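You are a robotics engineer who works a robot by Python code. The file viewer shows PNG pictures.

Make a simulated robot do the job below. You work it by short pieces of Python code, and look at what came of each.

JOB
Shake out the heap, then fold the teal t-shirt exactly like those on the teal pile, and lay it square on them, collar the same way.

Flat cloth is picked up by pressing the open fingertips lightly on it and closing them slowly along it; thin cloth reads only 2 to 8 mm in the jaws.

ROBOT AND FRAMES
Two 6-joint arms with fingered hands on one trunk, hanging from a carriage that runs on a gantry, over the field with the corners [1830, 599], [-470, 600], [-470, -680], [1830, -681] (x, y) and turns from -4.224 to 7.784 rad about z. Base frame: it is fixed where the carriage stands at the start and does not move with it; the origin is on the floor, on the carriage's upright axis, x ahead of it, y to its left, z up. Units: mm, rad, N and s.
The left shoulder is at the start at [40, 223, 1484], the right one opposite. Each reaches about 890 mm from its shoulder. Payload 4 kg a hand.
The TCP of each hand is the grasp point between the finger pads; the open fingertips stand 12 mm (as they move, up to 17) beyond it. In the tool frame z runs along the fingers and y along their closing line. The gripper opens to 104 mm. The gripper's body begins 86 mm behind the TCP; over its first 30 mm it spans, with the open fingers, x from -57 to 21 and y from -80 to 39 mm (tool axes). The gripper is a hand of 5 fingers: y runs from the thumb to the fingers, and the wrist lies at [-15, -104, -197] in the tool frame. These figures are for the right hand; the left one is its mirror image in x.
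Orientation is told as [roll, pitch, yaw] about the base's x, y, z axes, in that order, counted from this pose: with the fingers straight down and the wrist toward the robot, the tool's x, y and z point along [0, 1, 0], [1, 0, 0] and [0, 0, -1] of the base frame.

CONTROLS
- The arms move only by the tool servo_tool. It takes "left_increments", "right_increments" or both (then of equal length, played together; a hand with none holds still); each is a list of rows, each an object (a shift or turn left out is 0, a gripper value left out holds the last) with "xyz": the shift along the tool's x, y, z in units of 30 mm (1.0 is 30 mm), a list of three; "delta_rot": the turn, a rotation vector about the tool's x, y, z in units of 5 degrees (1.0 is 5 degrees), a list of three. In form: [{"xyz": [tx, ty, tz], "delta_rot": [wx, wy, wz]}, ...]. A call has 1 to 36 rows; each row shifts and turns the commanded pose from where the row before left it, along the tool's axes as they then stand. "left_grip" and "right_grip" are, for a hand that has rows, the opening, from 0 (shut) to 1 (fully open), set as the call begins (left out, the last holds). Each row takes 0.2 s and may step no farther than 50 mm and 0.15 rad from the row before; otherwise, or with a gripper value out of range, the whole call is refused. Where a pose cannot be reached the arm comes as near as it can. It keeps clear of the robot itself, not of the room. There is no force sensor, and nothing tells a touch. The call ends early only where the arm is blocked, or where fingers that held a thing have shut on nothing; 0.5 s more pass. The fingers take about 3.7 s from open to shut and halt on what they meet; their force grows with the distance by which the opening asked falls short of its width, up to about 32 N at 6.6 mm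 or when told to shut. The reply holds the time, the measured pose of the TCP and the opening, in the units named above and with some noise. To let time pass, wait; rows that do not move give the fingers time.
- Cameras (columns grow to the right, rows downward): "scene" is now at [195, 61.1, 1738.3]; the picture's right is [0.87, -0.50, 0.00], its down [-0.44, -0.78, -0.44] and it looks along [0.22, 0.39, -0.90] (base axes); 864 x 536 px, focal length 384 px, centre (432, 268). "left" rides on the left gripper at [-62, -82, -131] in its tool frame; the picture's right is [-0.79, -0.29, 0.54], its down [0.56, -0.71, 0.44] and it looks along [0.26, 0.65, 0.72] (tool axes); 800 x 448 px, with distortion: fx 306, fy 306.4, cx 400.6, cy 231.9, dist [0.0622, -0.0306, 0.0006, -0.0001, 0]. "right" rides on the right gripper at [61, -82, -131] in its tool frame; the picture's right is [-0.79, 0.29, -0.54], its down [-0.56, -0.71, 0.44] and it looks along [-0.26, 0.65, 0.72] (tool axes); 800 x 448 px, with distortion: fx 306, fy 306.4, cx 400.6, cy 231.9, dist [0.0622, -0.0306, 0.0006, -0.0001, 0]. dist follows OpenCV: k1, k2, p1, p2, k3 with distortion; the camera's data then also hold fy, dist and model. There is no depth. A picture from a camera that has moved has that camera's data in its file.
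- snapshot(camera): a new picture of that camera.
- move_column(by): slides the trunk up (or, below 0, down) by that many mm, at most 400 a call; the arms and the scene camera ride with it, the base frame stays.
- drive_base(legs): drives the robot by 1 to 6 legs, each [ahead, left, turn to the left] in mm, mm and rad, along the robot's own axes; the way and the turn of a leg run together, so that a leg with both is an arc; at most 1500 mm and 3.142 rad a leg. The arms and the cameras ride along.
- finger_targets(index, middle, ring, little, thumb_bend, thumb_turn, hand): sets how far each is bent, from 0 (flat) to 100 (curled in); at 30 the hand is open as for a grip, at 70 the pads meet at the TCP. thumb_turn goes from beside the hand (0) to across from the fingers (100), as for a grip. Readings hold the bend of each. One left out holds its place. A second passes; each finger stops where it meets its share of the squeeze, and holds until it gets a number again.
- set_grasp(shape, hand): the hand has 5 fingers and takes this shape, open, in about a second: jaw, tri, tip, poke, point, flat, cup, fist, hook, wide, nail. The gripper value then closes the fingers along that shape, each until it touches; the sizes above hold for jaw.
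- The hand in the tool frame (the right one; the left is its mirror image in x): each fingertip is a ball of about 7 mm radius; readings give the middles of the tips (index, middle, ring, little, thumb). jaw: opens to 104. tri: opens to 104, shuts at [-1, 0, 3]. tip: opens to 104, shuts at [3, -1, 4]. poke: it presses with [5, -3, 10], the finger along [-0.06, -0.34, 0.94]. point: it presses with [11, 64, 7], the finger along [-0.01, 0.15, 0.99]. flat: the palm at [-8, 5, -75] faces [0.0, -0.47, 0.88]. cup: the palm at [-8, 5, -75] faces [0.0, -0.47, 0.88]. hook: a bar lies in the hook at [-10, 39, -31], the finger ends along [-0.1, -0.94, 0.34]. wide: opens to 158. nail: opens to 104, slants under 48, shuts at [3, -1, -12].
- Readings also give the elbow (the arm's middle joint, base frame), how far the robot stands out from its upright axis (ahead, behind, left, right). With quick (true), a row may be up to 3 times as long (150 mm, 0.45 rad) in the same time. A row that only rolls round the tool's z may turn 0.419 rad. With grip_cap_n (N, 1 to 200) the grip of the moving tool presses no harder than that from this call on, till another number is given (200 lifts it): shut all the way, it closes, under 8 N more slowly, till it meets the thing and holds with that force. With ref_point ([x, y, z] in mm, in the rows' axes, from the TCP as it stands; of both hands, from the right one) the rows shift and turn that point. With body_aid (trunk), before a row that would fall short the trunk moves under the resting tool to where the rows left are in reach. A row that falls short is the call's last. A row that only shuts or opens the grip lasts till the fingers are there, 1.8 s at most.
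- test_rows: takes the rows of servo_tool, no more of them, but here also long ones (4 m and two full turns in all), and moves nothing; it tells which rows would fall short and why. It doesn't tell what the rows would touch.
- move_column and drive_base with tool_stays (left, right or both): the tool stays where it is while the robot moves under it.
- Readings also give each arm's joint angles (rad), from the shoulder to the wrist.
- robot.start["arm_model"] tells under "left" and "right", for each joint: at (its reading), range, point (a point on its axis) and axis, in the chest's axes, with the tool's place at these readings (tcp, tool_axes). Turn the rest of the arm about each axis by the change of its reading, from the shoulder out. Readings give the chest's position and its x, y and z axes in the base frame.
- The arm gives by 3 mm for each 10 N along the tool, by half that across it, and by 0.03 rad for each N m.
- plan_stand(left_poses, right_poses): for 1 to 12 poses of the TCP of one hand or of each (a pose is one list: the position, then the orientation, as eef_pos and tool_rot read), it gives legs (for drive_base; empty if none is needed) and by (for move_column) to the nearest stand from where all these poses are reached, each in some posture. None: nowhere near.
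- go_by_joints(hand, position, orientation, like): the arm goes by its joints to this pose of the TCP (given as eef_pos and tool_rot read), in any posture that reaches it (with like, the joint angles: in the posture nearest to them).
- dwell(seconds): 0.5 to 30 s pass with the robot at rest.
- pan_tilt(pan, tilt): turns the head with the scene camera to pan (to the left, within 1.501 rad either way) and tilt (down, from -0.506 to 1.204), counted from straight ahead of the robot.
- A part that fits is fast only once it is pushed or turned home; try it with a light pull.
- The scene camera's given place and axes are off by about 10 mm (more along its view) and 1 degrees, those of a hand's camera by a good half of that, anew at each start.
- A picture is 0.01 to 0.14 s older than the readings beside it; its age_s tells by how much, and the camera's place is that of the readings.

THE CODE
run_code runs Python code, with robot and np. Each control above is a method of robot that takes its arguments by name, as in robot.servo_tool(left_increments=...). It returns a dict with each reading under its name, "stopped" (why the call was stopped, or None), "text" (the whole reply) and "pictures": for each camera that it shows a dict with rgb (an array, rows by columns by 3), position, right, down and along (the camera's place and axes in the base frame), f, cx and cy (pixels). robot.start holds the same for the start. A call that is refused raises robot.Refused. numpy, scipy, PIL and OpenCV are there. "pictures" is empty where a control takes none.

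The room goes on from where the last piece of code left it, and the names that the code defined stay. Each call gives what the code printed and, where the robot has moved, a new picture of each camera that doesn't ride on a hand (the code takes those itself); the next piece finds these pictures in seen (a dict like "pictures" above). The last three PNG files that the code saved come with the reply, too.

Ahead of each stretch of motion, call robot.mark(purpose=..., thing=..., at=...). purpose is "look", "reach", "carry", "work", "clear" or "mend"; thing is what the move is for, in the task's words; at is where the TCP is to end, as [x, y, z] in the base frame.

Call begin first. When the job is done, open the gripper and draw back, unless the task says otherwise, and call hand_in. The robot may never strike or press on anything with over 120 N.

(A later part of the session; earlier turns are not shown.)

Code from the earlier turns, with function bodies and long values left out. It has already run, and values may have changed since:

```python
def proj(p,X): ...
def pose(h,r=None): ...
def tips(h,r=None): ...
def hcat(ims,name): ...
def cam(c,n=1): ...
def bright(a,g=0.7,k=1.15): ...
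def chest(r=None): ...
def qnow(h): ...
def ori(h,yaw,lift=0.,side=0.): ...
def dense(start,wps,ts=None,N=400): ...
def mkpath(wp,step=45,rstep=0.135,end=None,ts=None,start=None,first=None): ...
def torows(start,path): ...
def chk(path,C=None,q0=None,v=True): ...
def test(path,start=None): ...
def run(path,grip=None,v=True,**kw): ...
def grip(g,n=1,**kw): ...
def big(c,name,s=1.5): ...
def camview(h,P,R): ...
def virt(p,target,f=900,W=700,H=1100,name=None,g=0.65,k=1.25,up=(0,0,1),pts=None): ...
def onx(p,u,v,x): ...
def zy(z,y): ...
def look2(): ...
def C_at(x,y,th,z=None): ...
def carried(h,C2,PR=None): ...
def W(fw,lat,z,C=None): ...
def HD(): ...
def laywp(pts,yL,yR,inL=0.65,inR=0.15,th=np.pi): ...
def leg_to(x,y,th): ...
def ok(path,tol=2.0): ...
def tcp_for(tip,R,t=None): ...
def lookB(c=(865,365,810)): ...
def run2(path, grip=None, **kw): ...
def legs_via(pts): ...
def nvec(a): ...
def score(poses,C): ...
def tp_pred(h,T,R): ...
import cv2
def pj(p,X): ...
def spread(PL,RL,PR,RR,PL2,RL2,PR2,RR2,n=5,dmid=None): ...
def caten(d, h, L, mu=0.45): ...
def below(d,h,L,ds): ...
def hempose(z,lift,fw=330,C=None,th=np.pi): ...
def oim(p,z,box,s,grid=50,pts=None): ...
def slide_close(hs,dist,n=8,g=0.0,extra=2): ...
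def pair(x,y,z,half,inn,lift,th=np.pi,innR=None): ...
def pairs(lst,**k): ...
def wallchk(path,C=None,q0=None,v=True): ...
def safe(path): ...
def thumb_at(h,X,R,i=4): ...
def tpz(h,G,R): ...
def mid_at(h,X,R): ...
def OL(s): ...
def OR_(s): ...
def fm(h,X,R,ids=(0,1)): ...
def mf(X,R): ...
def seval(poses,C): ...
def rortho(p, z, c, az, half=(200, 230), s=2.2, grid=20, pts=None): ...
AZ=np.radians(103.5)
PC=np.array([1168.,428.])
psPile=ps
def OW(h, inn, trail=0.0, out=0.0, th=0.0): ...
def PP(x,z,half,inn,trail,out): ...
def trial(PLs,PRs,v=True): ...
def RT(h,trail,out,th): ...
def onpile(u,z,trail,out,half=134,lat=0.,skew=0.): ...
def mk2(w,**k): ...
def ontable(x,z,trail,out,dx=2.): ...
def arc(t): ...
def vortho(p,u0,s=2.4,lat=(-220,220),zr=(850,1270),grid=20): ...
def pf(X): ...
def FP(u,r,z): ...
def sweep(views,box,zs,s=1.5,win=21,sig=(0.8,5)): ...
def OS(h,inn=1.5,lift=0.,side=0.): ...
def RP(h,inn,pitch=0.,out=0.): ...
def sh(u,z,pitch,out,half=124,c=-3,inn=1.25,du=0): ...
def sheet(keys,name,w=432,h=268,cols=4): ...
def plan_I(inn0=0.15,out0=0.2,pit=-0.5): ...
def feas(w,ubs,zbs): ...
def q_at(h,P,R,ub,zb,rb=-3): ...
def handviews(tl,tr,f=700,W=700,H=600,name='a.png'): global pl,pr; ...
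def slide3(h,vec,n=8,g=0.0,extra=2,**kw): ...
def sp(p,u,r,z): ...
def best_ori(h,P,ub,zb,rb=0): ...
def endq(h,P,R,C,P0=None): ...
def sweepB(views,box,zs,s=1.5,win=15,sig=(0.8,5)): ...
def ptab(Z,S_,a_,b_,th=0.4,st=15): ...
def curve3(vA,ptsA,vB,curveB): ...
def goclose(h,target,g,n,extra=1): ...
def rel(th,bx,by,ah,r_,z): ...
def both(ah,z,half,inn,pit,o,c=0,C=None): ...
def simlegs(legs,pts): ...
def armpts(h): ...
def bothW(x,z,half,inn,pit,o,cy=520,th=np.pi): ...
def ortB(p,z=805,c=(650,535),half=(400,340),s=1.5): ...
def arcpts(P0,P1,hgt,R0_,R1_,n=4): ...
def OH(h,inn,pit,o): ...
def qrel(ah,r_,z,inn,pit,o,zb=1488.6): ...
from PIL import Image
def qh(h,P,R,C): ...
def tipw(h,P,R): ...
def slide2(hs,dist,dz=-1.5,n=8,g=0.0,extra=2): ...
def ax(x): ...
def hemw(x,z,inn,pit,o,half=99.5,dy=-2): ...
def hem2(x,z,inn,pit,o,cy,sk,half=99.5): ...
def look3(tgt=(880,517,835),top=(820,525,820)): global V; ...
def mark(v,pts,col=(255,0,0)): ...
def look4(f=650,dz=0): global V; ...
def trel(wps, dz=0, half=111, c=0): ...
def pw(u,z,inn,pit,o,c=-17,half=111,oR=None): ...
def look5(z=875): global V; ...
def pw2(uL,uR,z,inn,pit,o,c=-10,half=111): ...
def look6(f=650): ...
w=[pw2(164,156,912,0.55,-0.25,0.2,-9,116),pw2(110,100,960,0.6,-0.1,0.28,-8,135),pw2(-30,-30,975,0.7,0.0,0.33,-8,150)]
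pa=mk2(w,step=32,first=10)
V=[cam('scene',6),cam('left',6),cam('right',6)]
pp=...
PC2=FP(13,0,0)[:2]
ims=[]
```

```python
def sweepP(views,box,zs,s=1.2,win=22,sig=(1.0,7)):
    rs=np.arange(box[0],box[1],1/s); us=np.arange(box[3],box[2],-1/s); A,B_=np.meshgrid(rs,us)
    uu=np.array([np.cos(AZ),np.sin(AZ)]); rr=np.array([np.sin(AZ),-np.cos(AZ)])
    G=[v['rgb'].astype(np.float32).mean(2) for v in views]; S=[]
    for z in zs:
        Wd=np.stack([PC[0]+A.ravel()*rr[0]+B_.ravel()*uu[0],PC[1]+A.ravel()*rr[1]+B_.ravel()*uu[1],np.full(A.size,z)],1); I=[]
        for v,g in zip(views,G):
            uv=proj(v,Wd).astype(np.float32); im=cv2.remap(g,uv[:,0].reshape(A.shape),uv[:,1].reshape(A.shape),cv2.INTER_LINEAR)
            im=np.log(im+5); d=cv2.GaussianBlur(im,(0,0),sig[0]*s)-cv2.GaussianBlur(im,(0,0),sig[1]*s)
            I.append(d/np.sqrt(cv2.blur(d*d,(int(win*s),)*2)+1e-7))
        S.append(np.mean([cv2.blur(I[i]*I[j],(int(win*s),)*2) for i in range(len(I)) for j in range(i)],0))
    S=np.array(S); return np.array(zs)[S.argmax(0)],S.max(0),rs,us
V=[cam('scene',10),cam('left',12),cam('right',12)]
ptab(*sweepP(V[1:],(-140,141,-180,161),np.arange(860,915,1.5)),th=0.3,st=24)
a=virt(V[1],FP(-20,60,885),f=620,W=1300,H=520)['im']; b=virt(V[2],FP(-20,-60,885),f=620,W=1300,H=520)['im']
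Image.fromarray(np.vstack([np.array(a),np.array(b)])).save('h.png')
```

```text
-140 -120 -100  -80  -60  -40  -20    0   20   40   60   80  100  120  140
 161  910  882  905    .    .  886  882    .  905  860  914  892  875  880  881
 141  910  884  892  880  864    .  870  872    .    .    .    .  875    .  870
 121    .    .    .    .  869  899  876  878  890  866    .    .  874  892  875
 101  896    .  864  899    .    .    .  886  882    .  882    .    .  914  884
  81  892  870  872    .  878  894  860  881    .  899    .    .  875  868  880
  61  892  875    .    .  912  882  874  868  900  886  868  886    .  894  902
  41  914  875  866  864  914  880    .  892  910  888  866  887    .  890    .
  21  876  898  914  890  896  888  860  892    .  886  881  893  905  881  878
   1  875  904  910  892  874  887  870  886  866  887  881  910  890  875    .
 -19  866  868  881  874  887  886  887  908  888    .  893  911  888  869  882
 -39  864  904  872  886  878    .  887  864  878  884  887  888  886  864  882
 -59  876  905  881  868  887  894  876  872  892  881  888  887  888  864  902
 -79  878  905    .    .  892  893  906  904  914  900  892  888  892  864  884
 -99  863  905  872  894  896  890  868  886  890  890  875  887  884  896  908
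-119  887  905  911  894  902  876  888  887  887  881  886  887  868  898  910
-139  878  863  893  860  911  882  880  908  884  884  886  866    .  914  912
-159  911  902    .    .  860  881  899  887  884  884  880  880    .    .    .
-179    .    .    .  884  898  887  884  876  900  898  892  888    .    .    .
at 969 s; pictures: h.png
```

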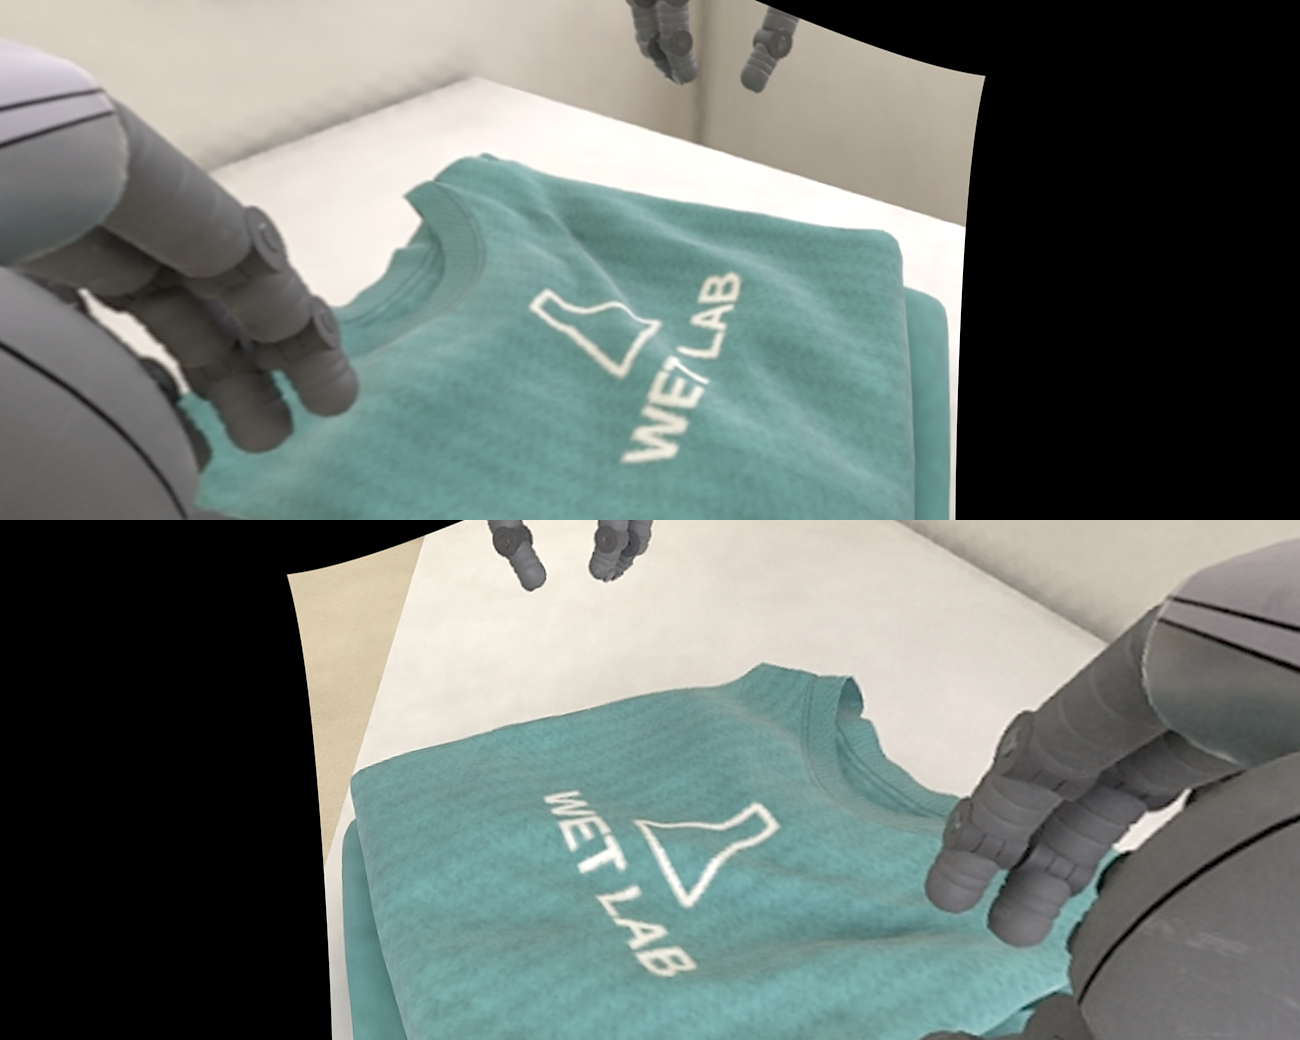

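```python
RL=RP('left',0.55,-0.08,0.18); RR=RP('right',0.65,-0.08,0.24)
pa=mkpath({'left':[(FP(40,-120,925),RL),(FP(50,-110,885),RL)],'right':[(FP(-118,106,925),RR),(FP(-126,99,883),RR)]},step=26,first=12,end=7); safe(pa)
robot.mark(purpose="work",thing="teal t-shirt (smooth it square on the pile)",at=FP(-148,101,883).tolist())
run2(pa,grip={'left':0.12,'right':0.12})
for h in ('left','right'): print(h,[pf(t).round().tolist() for t in tips(h)])
pa=mkpath({'left':[(FP(76,-112,884.5),RL)],'right':[(FP(-140,100,882),RR)]},step=6); safe(pa)
run2(pa)
V=[cam('scene',4),cam('left',4),cam('right',4)]
rortho(V[0],886,PC,AZ,half=(220,240),s=2.2).save('o.png')
look6(500)
```

```text
left 8 rows; worst 0.1 jump 0.11 margin 0.2 bad [] q [ 0.07 -0.2   1.44  0.34 -1.03 -0.62]
right 8 rows; worst 0.1 jump 0.06 margin 0.27 bad [] q [-0.41 -0.12  1.88  0.57 -1.08 -0.81]
left elbow y max 75 wrist y max 363 tcp y max 451 q1 min -0.21
right elbow y max 63 wrist y max 382 tcp y max 418 q1 min -0.13
left hand would fall short: row 5, 6 (row 5: the arm would meet the robot's body; short by 5.0 mm and 0.017 rad; another posture of the arm reaches the last pose; with body_aid the robot looks for a place from which the rows are in reach)
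left fingertips at the last pose, as now bent (base frame): [[1064.0, 470.0, 884.0], [1047.0, 476.0, 880.0], [1030.0, 481.0, 880.0], [1009.0, 487.0, 889.0], [1043.0, 428.0, 882.0]]
right fingertips at the last pose, as now bent (base frame): [[1271.0, 336.0, 88
Traceback (most recent call last):
  File "code377", line 2, in <module>
    pa=mkpath({'left':[(FP(40,-120,925),RL),(FP(50,-110,885),RL)],'right':[(FP(-118,106,925),RR),(FP(-126,99,883),RR)]},step=26,first=12,end=7); safe(pa)
                                                                                                                                                 ~~~~^^^^
  File "code141", line 10, in safe
    chk(path); w,o=wallchk(path); ok(path)
                                  ~~^^^^^^
  File "code70", line 5, in ok
    if 'every row is in reach' not in r['text']: print(r['text'][:500]);raise RuntimeError('not in reach')
                                                                        ^^^^^^^^^^^^^^^^^^^^^^^^^^^^^^^^^^
RuntimeError: not in reach
at 969 s; pictures: scene
```

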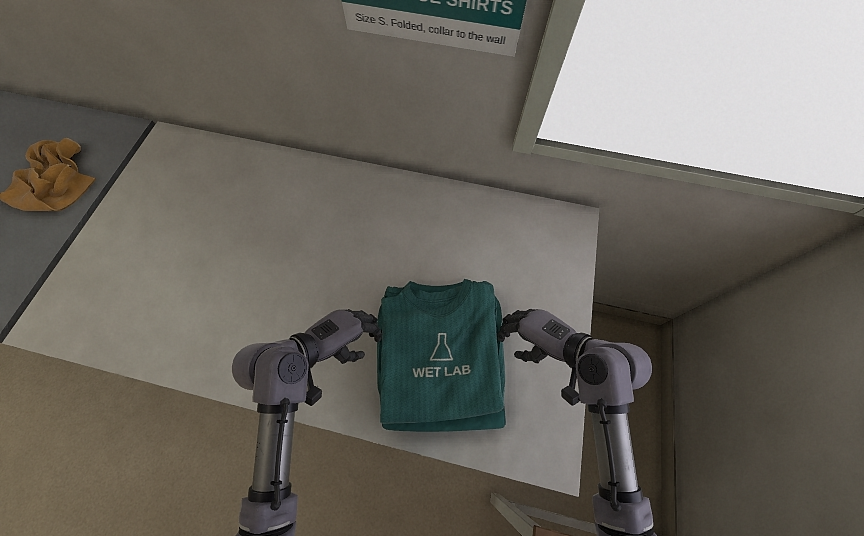

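```python
RL=RP('left',0.7,-0.1,0.24); RR=RP('right',0.65,-0.08,0.24)
pa=mkpath({'left':[(FP(40,-122,925),RL),(FP(50,-112,885.5),RL)],'right':[(FP(-118,106,925),RR),(FP(-126,99,883),RR)]},step=26,first=12,end=7); safe(pa)
robot.mark(purpose="work",thing="teal t-shirt (smooth it square on the pile)",at=FP(-148,101,883).tolist())
run2(pa,grip={'left':0.12,'right':0.12})
for h in ('left','right'): print(h,[pf(t).round().tolist() for t in tips(h)])
pa=mkpath({'left':[(FP(76,-114,885),RL)],'right':[(FP(-140,100,882),RR)]},step=6); safe(pa)
run2(pa)
V=[cam('scene',4),cam('left',4),cam('right',4)]
rortho(V[0],886,PC,AZ,half=(220,240),s=2.2).save('o.png')
look6(500)
```

```text
left 8 rows; worst 0.1 jump 0.12 margin 0.27 bad [] q [ 0.11 -0.13  1.4   0.55 -1.11 -0.77]
right 8 rows; worst 0.1 jump 0.06 margin 0.27 bad [] q [-0.41 -0.12  1.88  0.57 -1.08 -0.81]
left elbow y max 83 wrist y max 370 tcp y max 450 q1 min -0.13
right elbow y max 63 wrist y max 382 tcp y max 418 q1 min -0.13
left at [1046.9  450.7  885.9] err [-0.5  0.2  0.4] 0.005 gap 11.8 t 971.1
right at [1293.4  328.6  883.5] err [-0.3  0.   0.5] 0.005 gap 11.8 t 971.1
left [[56.0, -98.0, 885.0], [65.0, -110.0, 881.0], [77.0, -125.0, 879.0], [91.0, -141.0, 887.0], [39.0, -120.0, 882.0]]
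right [[-119.0, 84.0, 883.0], [-111.0, 98.0, 878.0], [-100.0, 112.0, 878.0], [-85.0, 128.0, 886.0], [-137.0, 106.0, 880.0]]
left 5 rows; worst 0.1 jump 0.02 margin 0.28 bad [] q [ 0.19 -0.11  1.29  0.56 -1.09 -0.77]
right 5 rows; worst 0.0 jump 0.01 margin 0.28 bad [] q [-0.45 -0.12  1.9   0.58 -1.06 -0.82]
left elbow y max 109 wrist y max 395 tcp y max 475 q1 min -0.12
right elbow y max -7 wrist y max 296 tcp y max 326 q1 min -0.12
left at [1039.3  475.6  885.4] err [-0.1  0.3  0.4] 0.005 gap 11.2 t 972.7
right at [1297.5  315.4  882.1] err [-0.4  0.2  0.1] 0.003 gap 12.7 t 972.7
at 973 s; pictures: scene, o.png, h2.png
```

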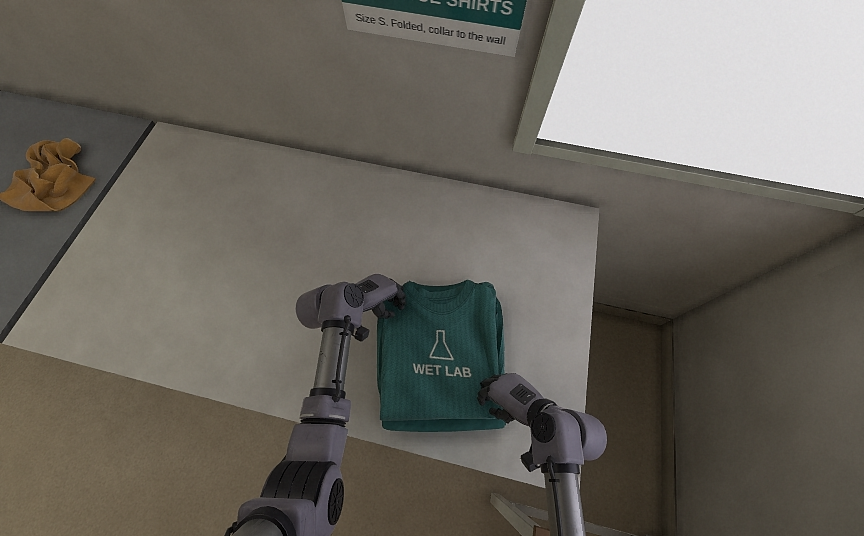

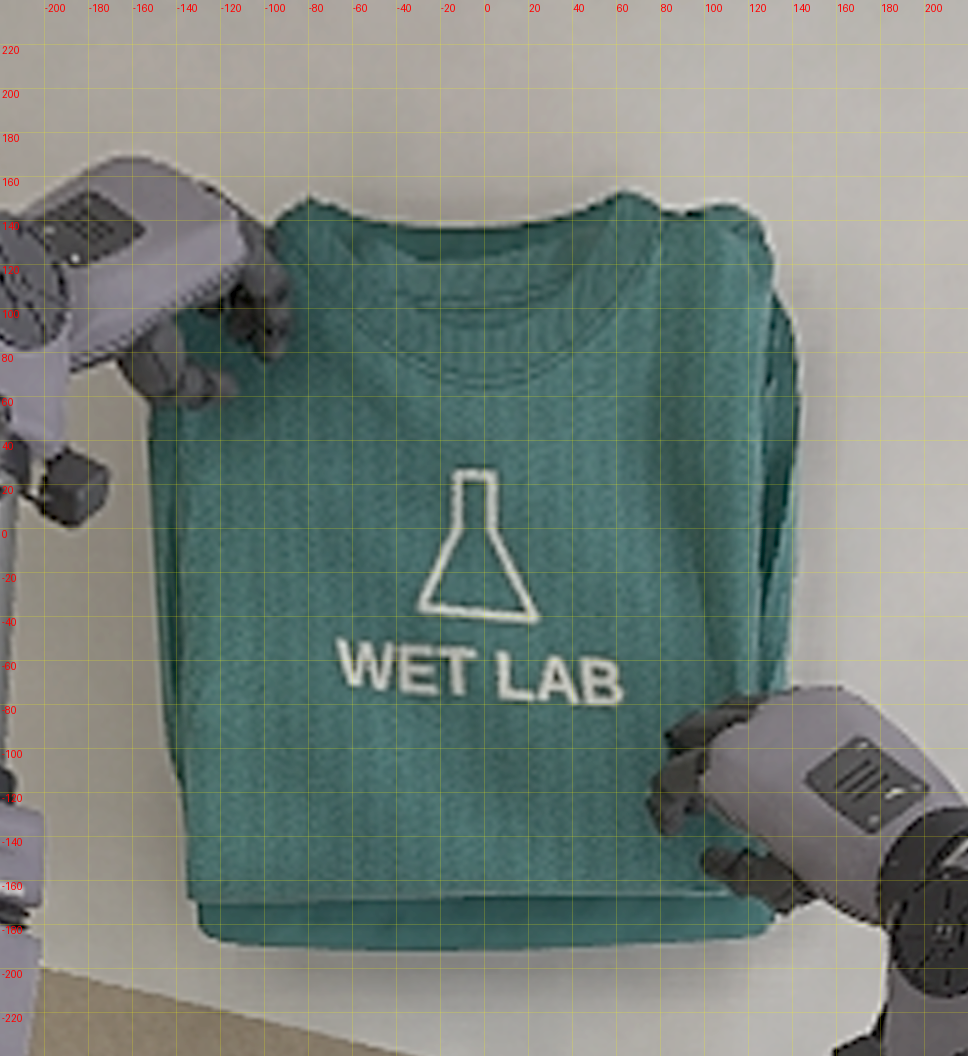

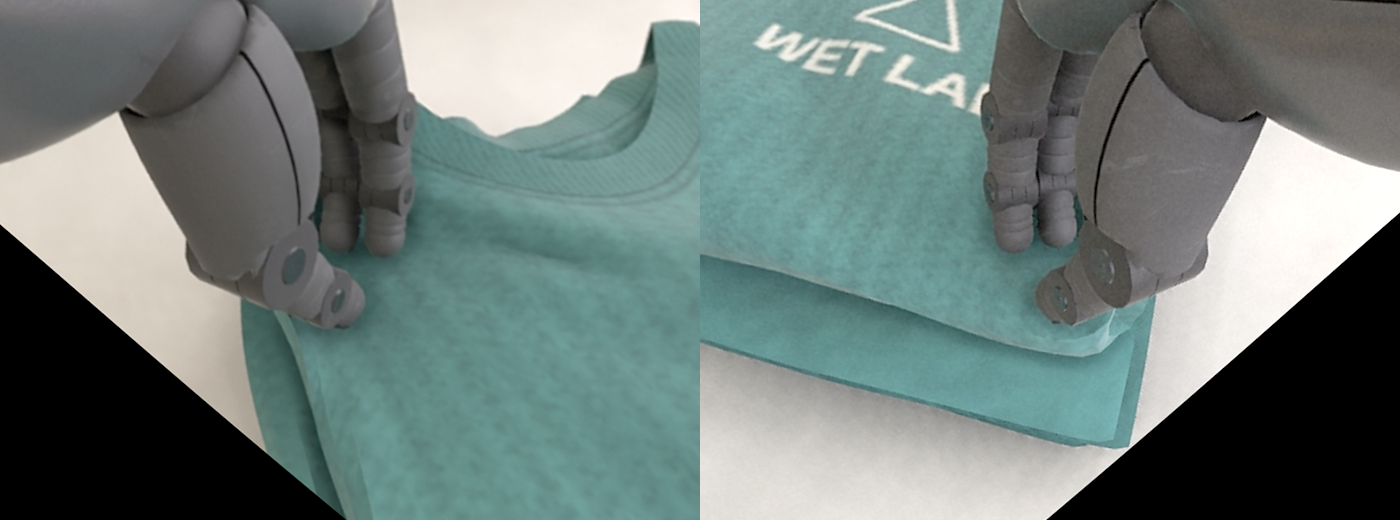

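```python
RL2=RP('left',0.65,-0.05,0.28); RR2=RP('right',0.65,-0.05,0.28)
pa=mkpath({'left':[(FP(76,-116,912),RL),(FP(-20,-135,945),RL2),(FP(-150,-125,935),RL2)],'right':[(FP(-141,101,895),RR),(FP(-146,108,918),RR2),(FP(-150,112,935),RR2)]},step=32,first=10); safe(pa)
robot.mark(purpose="reach",thing="teal t-shirt (fold corners)",at=FP(-160,105,880).tolist())
run2(pa,grip={'left':0.33,'right':0.33})
V=[cam('scene',6),cam('left',6),cam('right',6)]
rortho(V[0],886,PC,AZ,half=(220,240),s=2.2).save('o.png')
a=virt(V[1],FP(-130,40,880),f=620,W=1300,H=520)['im']; b=virt(V[2],FP(-130,-40,880),f=620,W=1300,H=520)['im']
Image.fromarray(np.vstack([np.array(a),np.array(b)])).save('h.png')
```

```text
left 10 rows; worst 0.0 jump 0.14 margin 0.23 bad [] q [-0.53 -0.17  2.1   0.58 -1.16 -0.8 ]
right 10 rows; worst 0.2 jump 0.03 margin 0.27 bad [] q [-0.53 -0.07  2.11  0.64 -1.13 -0.75]
left elbow y max 106 wrist y max 395 tcp y max 475 q1 min -0.17
right elbow y max -17 wrist y max 285 tcp y max 315 q1 min -0.13
left at [1081.3  252.5  934.6] err [-0.2 -0.5 -0.4] 0.005 gap 33.8 t 975.4
right at [1312.5  308.   934.2] err [ 0.6 -0.3 -0.8] 0.005 gap 33.8 t 975.4
at 975 s; pictures: scene, o.png, h.png
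```

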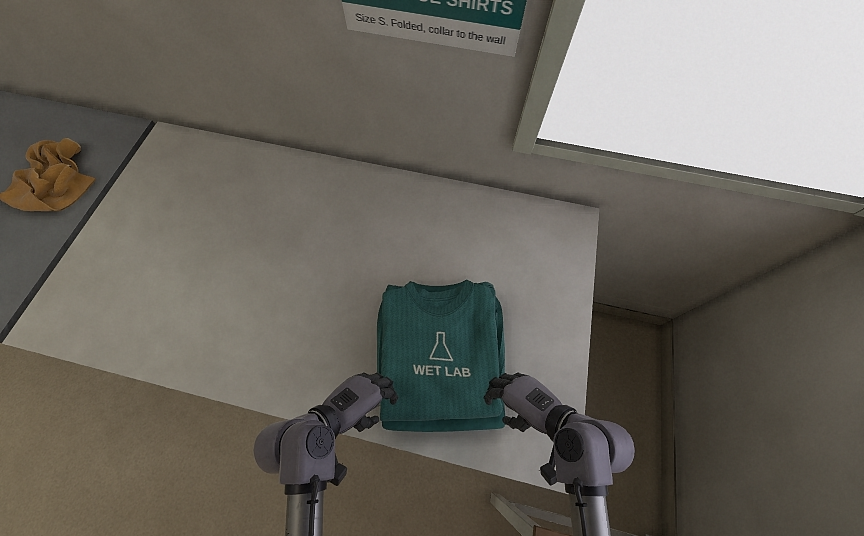

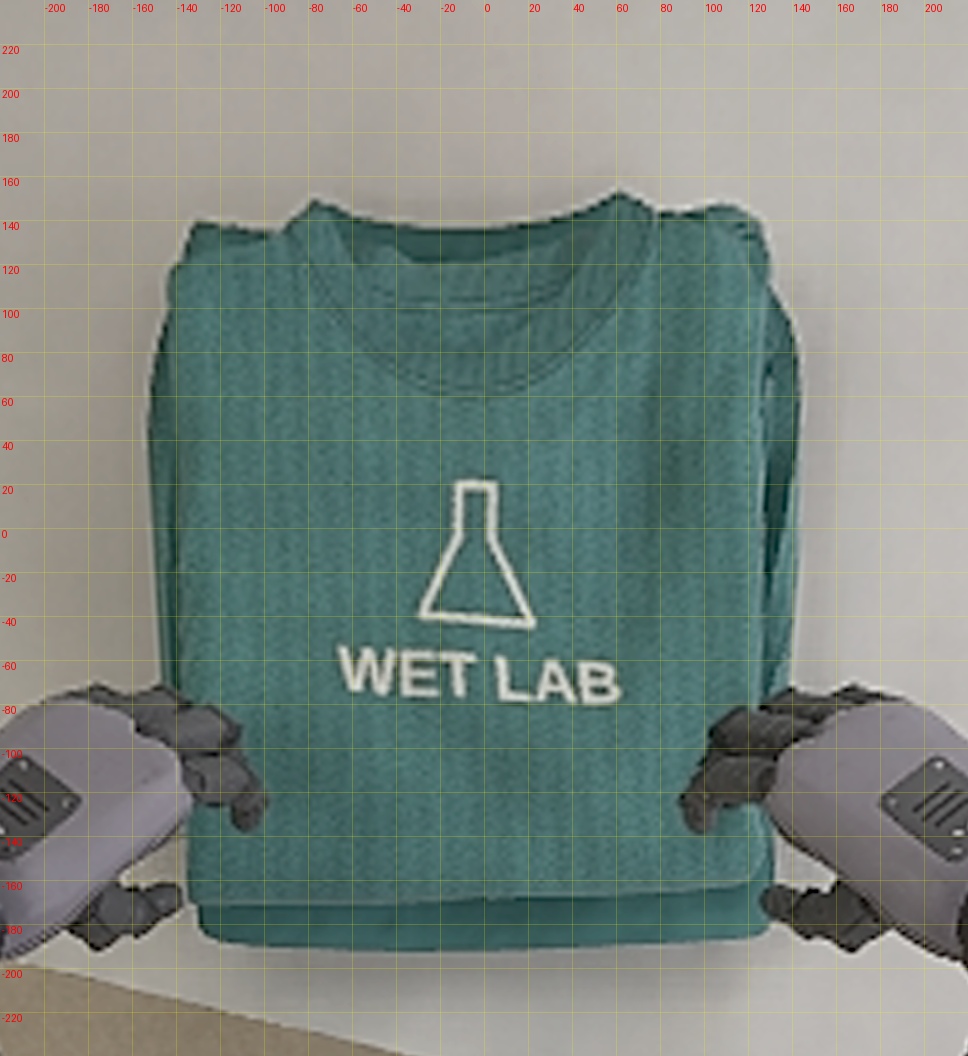

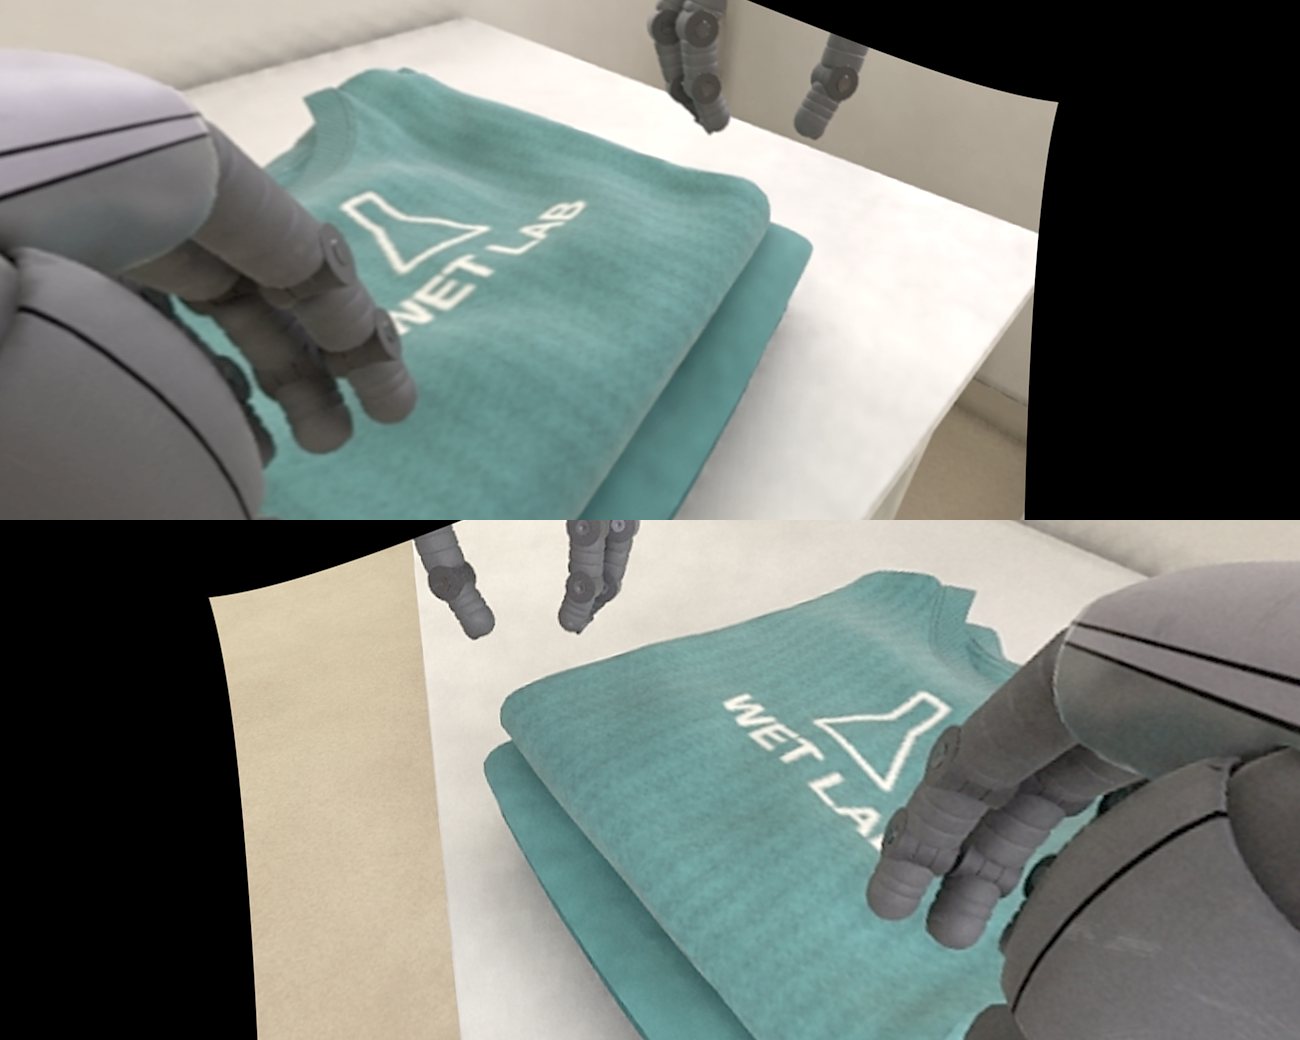

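```python
RL=RP('left',1.25,0.05,0.21); RR=RP('right',1.25,0.05,0.21)
pa=mkpath({'left':[(FP(-148.5,-124.5,905),RL),(FP(-148.5,-124,877),RL)],'right':[(FP(-141.5,121,905),RR),(FP(-141.5,121,877),RR)]},step=16,end=6); safe(pa)
# the later pull, tested from here
pb=mkpath({'left':[(FP(-148.5,-124,877),RL),(FP(-186,-114,882),RL)],'right':[(FP(-141.5,121,877),RR),(FP(-186,111,882),RR)]},step=25); safe(pb)
run2(pa)
for h in ('left','right'): print(h,[pf(t).round().tolist() for t in tips(h)])
look4(f=600)
```

```text
left 8 rows; worst 0.2 jump 0.12 margin 0.27 bad [] q [-0.38 -0.05  1.84  0.81 -1.29 -1.44]
right 8 rows; worst 0.2 jump 0.13 margin 0.38 bad [] q [-0.36  0.06  1.83  0.91 -1.26 -1.42]
left elbow y max -85 wrist y max 195 tcp y max 255 q1 min -0.14
right elbow y max 25 wrist y max 326 tcp y max 319 q1 min -0.02
left 7 rows; worst 0.0 jump 0.14 margin 0.28 bad [] q [-0.48 -0.09  1.92  0.79 -1.28 -1.48]
right 7 rows; worst 0.0 jump 0.15 margin 0.38 bad [] q [-0.49  0.03  1.92  0.89 -1.25 -1.45]
left elbow y max -86 wrist y max 194 tcp y max 255 q1 min -0.12
right elbow y max 25 wrist y max 326 tcp y max 319 q1 min -0.02
left at [1082.3  255.1  877.1] err [0.2 0.4 0.1] 0.006 gap 34.1 t 977.4
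right at [1318.7  318.7  877.2] err [0.  0.  0.2] 0.006 gap 33.8 t 977.4
left [[-148.0, -98.0, 879.0], [-130.0, -104.0, 878.0], [-113.0, -110.0, 882.0], [-95.0, -118.0, 893.0], [-156.0, -146.0, 869.0]]
right [[-142.0, 96.0, 879.0], [-124.0, 100.0, 879.0], [-108.0, 107.0, 882.0], [-89.0, 114.0, 894.0], [-149.0, 144.0, 868.0]]
at 977 s; pictures: scene, h.png
```

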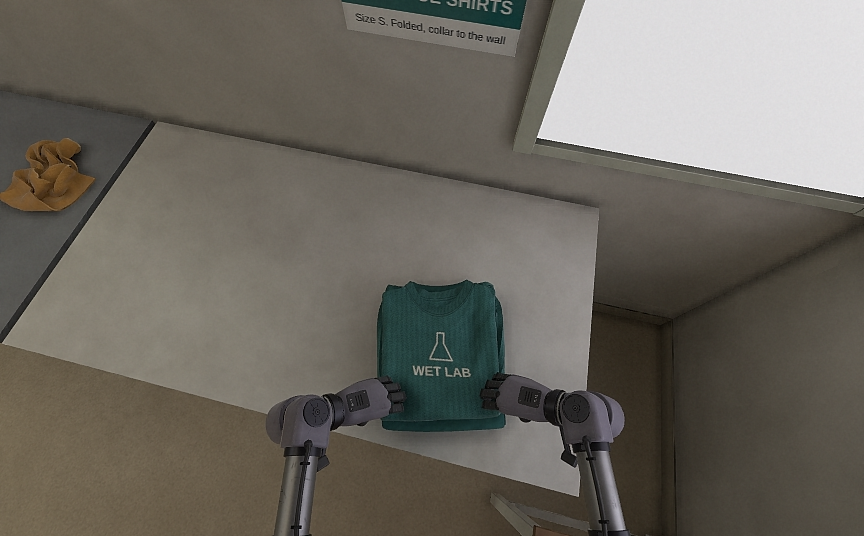

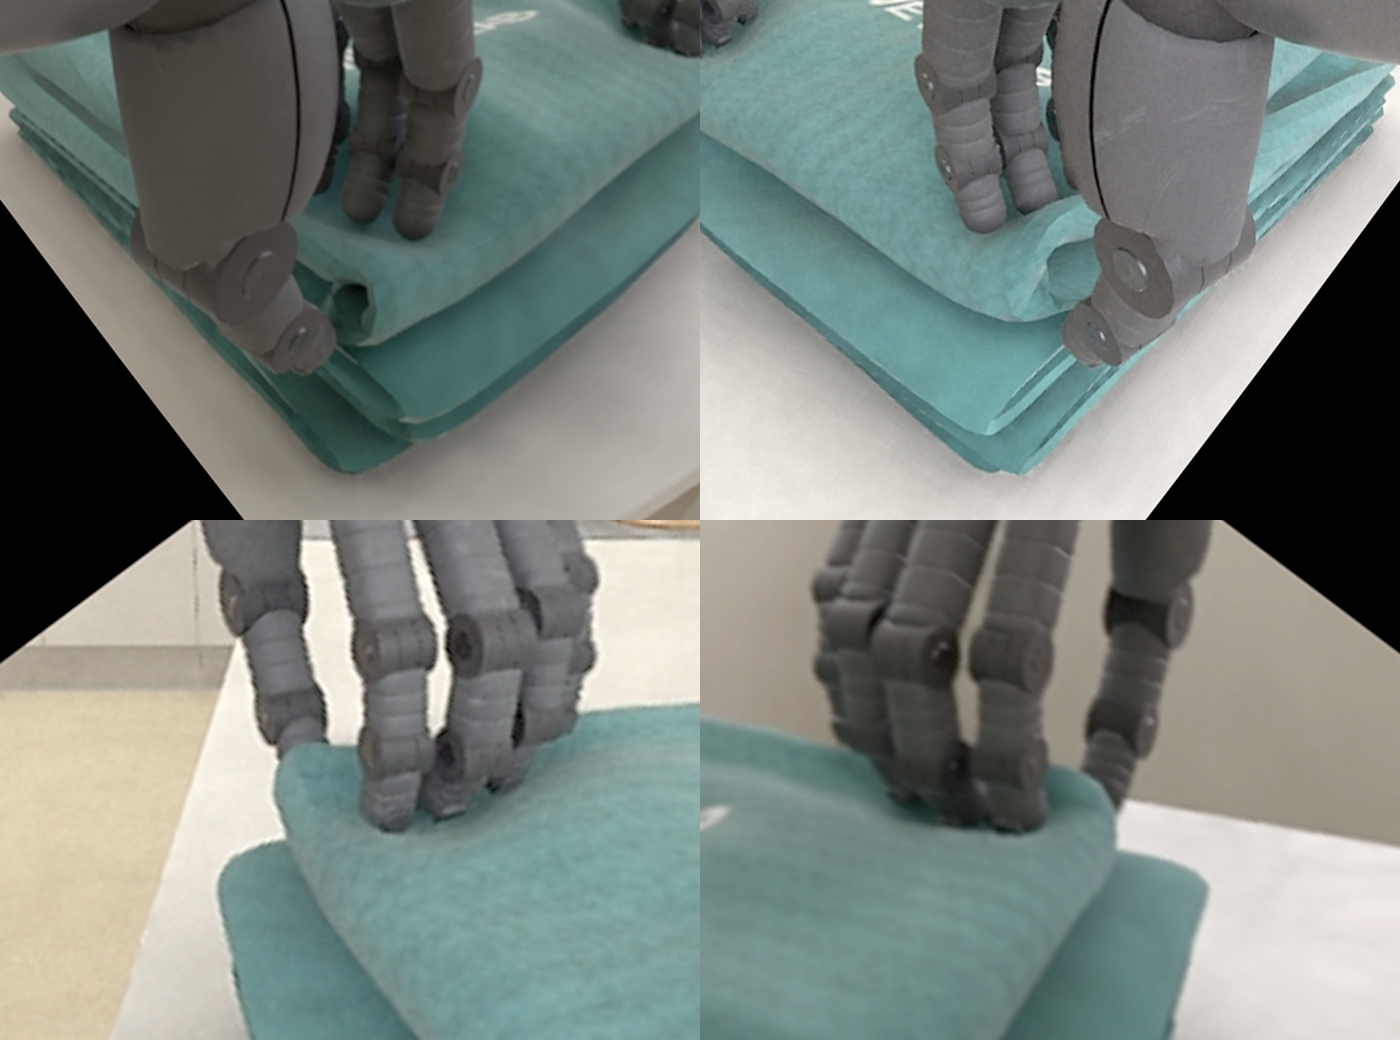

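```python
robot.mark(purpose="work",thing="teal t-shirt (draw it back square on the pile)",at=FP(-182,111,882).tolist())
slide2(('left','right'),13,dz=-1.5,n=7,g=0.0,extra=1)
for h in ('left','right'): print(h,[pf(t).round().tolist() for t in tips(h)])
look4(f=600)
```

```text
left gap 0.0 pos [1093.7, 262.8, 877.8] bend [67.0, 70.0, 71.0, 72.0, 70.0, 100.0] t 979.5 None [[1101.6, 261.4, 874.3], [1092.8, 273.7, 872.8], [1084.8, 257.6, 870.9]]
right gap 0.6 pos [1306.0, 320.9, 877.1] bend [70.0, 70.0, 71.0, 72.0, 68.0, 100.0] t 979.5 None [[1300.1, 314.3, 874.9], [1299.1, 331.3, 875.8], [1316.3, 320.7, 871.8]]
left [[-146.0, -103.0, 874.0], [-132.0, -109.0, 873.0], [-118.0, -118.0, 876.0], [-103.0, -125.0, 889.0], [-146.0, -121.0, 871.0]]
right [[-141.0, 102.0, 875.0], [-125.0, 105.0, 876.0], [-110.0, 113.0, 876.0], [-95.0, 123.0, 889.0], [-139.0, 119.0, 872.0]]
at 980 s; pictures: scene, h.png
```

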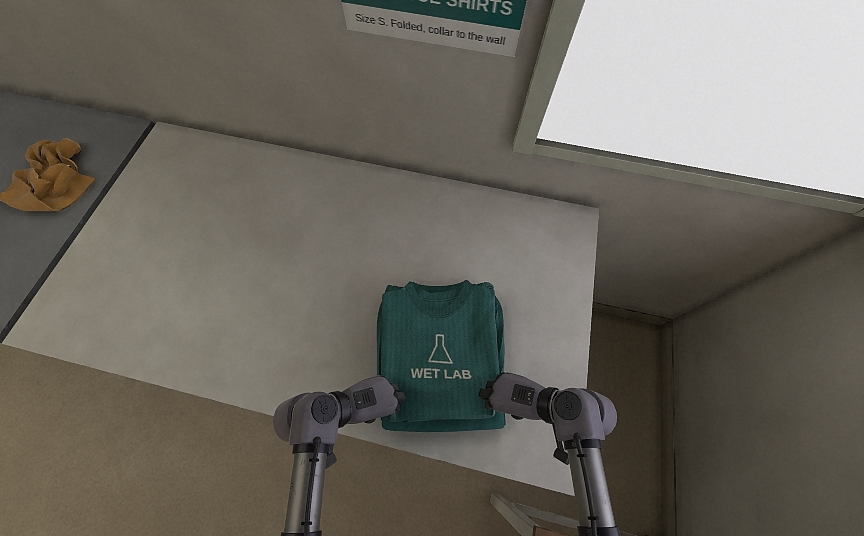

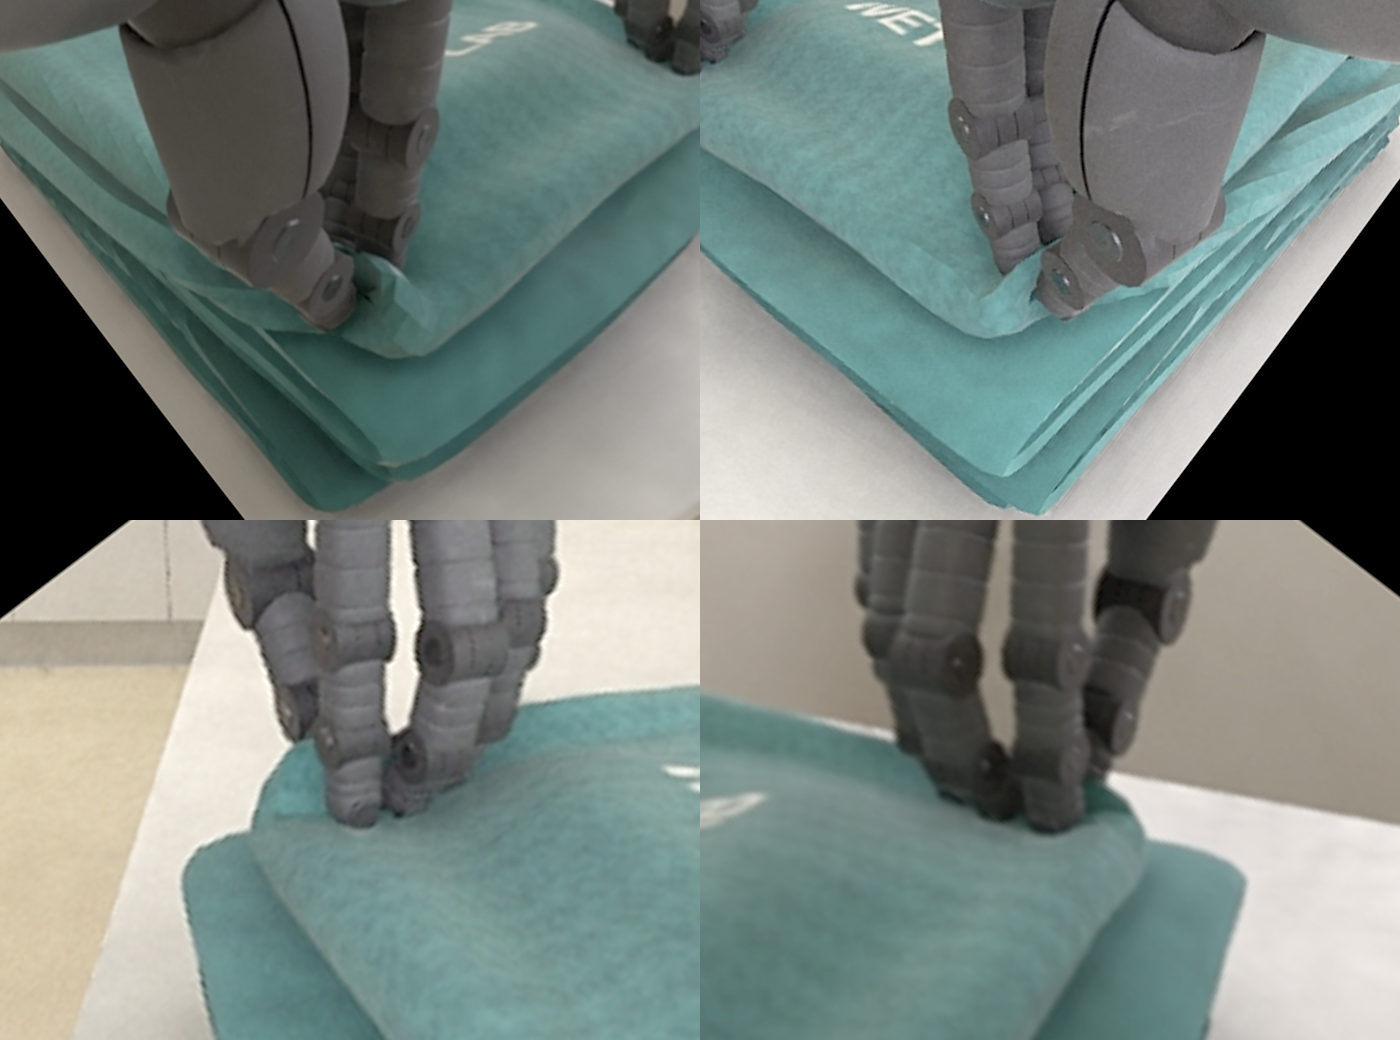

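```python
p0=cam('scene',6)
a=pf(pose('left')[0]); b=pf(pose('right')[0]); print(a,b)
pa=mkpath({'left':[(FP(a[0]-15,a[1]-2,a[2]-0.3),RL)],'right':[(FP(b[0]-16,b[1]+2,b[2]-0.3),RR)]},step=4); safe(pa)
run2(pa)
p1=cam('scene',6)
hcat([rortho(v,880,PC,AZ,half=(170,215),s=2.1) for v in (p0,p1)],'o.png')
look4(f=600)
```

```text
[-143.3 -110.8  877.8] [-136.4  109.2  877.1]
left 5 rows; worst 0.0 jump 0.01 margin 0.31 bad [] q [-0.4  -0.09  1.86  0.78 -1.29 -1.46]
right 5 rows; worst 0.0 jump 0.01 margin 0.42 bad [] q [-0.39  0.03  1.85  0.88 -1.26 -1.43]
left elbow y max -80 wrist y max 199 tcp y max 260 q1 min -0.09
right elbow y max 24 wrist y max 324 tcp y max 318 q1 min 0.02
left at [1094.5  250.8  877.9] err [-0.8  3.1  0.4] 0.003 gap 0.0 t 981.0
right at [1310.5  307.6  877.8] err [-1.2  1.8  1. ] 0.006 gap 0.0 t 981.0
at 981 s; pictures: scene, o.png, h.png
```

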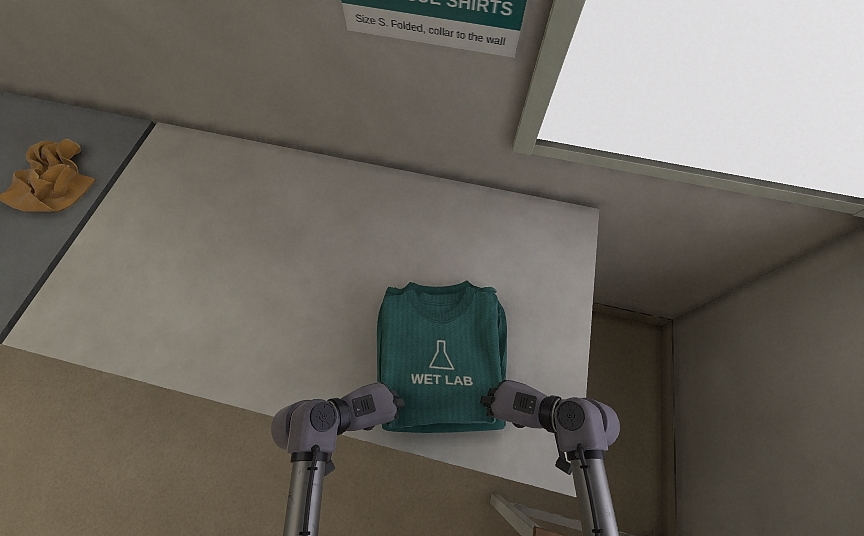

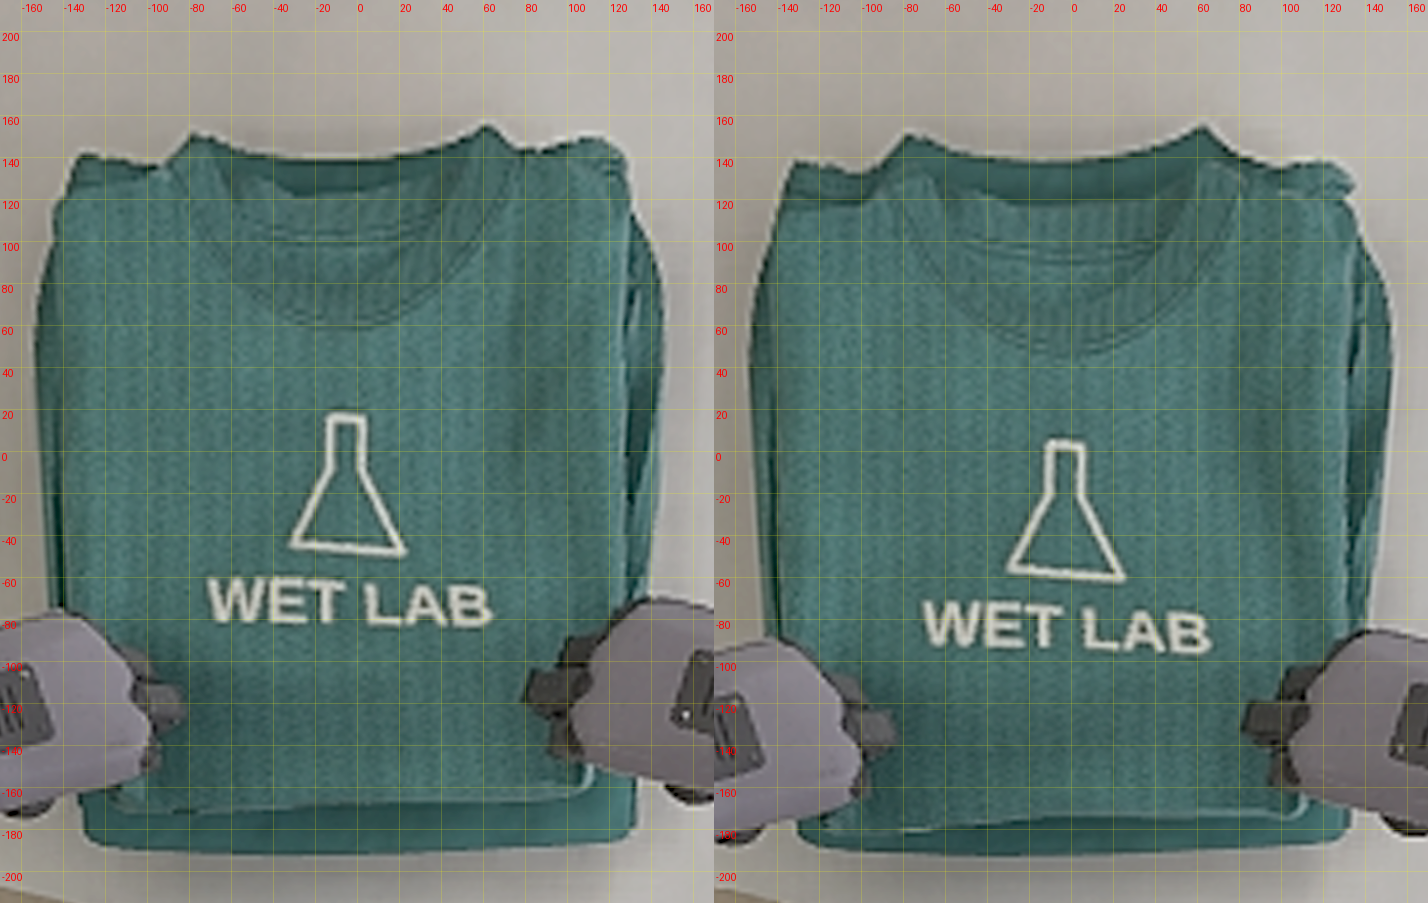

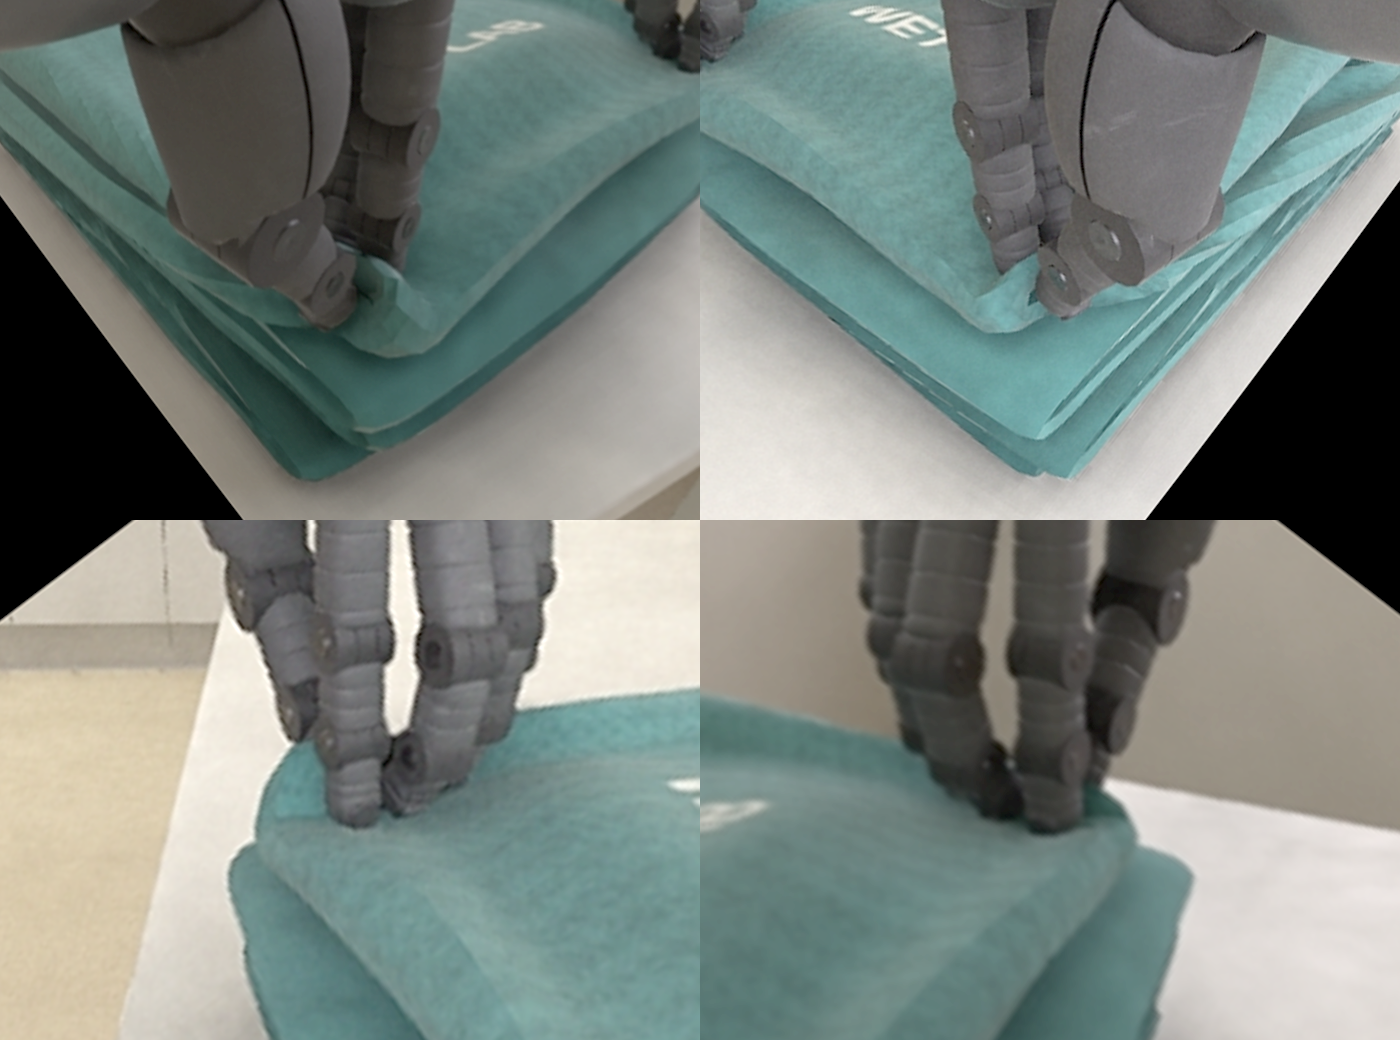

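```python
a=pf(pose('left')[0]); b=pf(pose('right')[0]); print(a,b)
pa=mkpath({'left':[(FP(a[0]-23,a[1]-5,a[2]-0.3),RL)],'right':[(FP(b[0]-28,b[1]+2,b[2]-0.5),RR)]},step=5); safe(pa)
run2(pa)
p2=cam('scene',6)
hcat([rortho(v,880,PC,AZ,half=(170,225),s=2.1) for v in (p1,p2)],'o.png')
look4(f=600)
```

```text
[-155.1 -112.8  877.9] [-150.3  110.5  877.8]
left 6 rows; worst 0.0 jump 0.01 margin 0.31 bad [] q [-0.46 -0.07  1.89  0.8  -1.27 -1.47]
right 6 rows; worst 0.0 jump 0.01 margin 0.43 bad [] q [-0.47  0.03  1.9   0.9  -1.25 -1.45]
left elbow y max -91 wrist y max 187 tcp y max 247 q1 min -0.09
right elbow y max 10 wrist y max 309 tcp y max 303 q1 min 0.03
left at [1096.   228.4  877.8] err [1.  1.1 0.2] 0.003 gap 0.0 t 982.8
right at [1318.6  282.2  877.5] err [-0.4  1.3  0.2] 0.002 gap 0.0 t 982.8
at 983 s; pictures: scene, o.png, h.png
```

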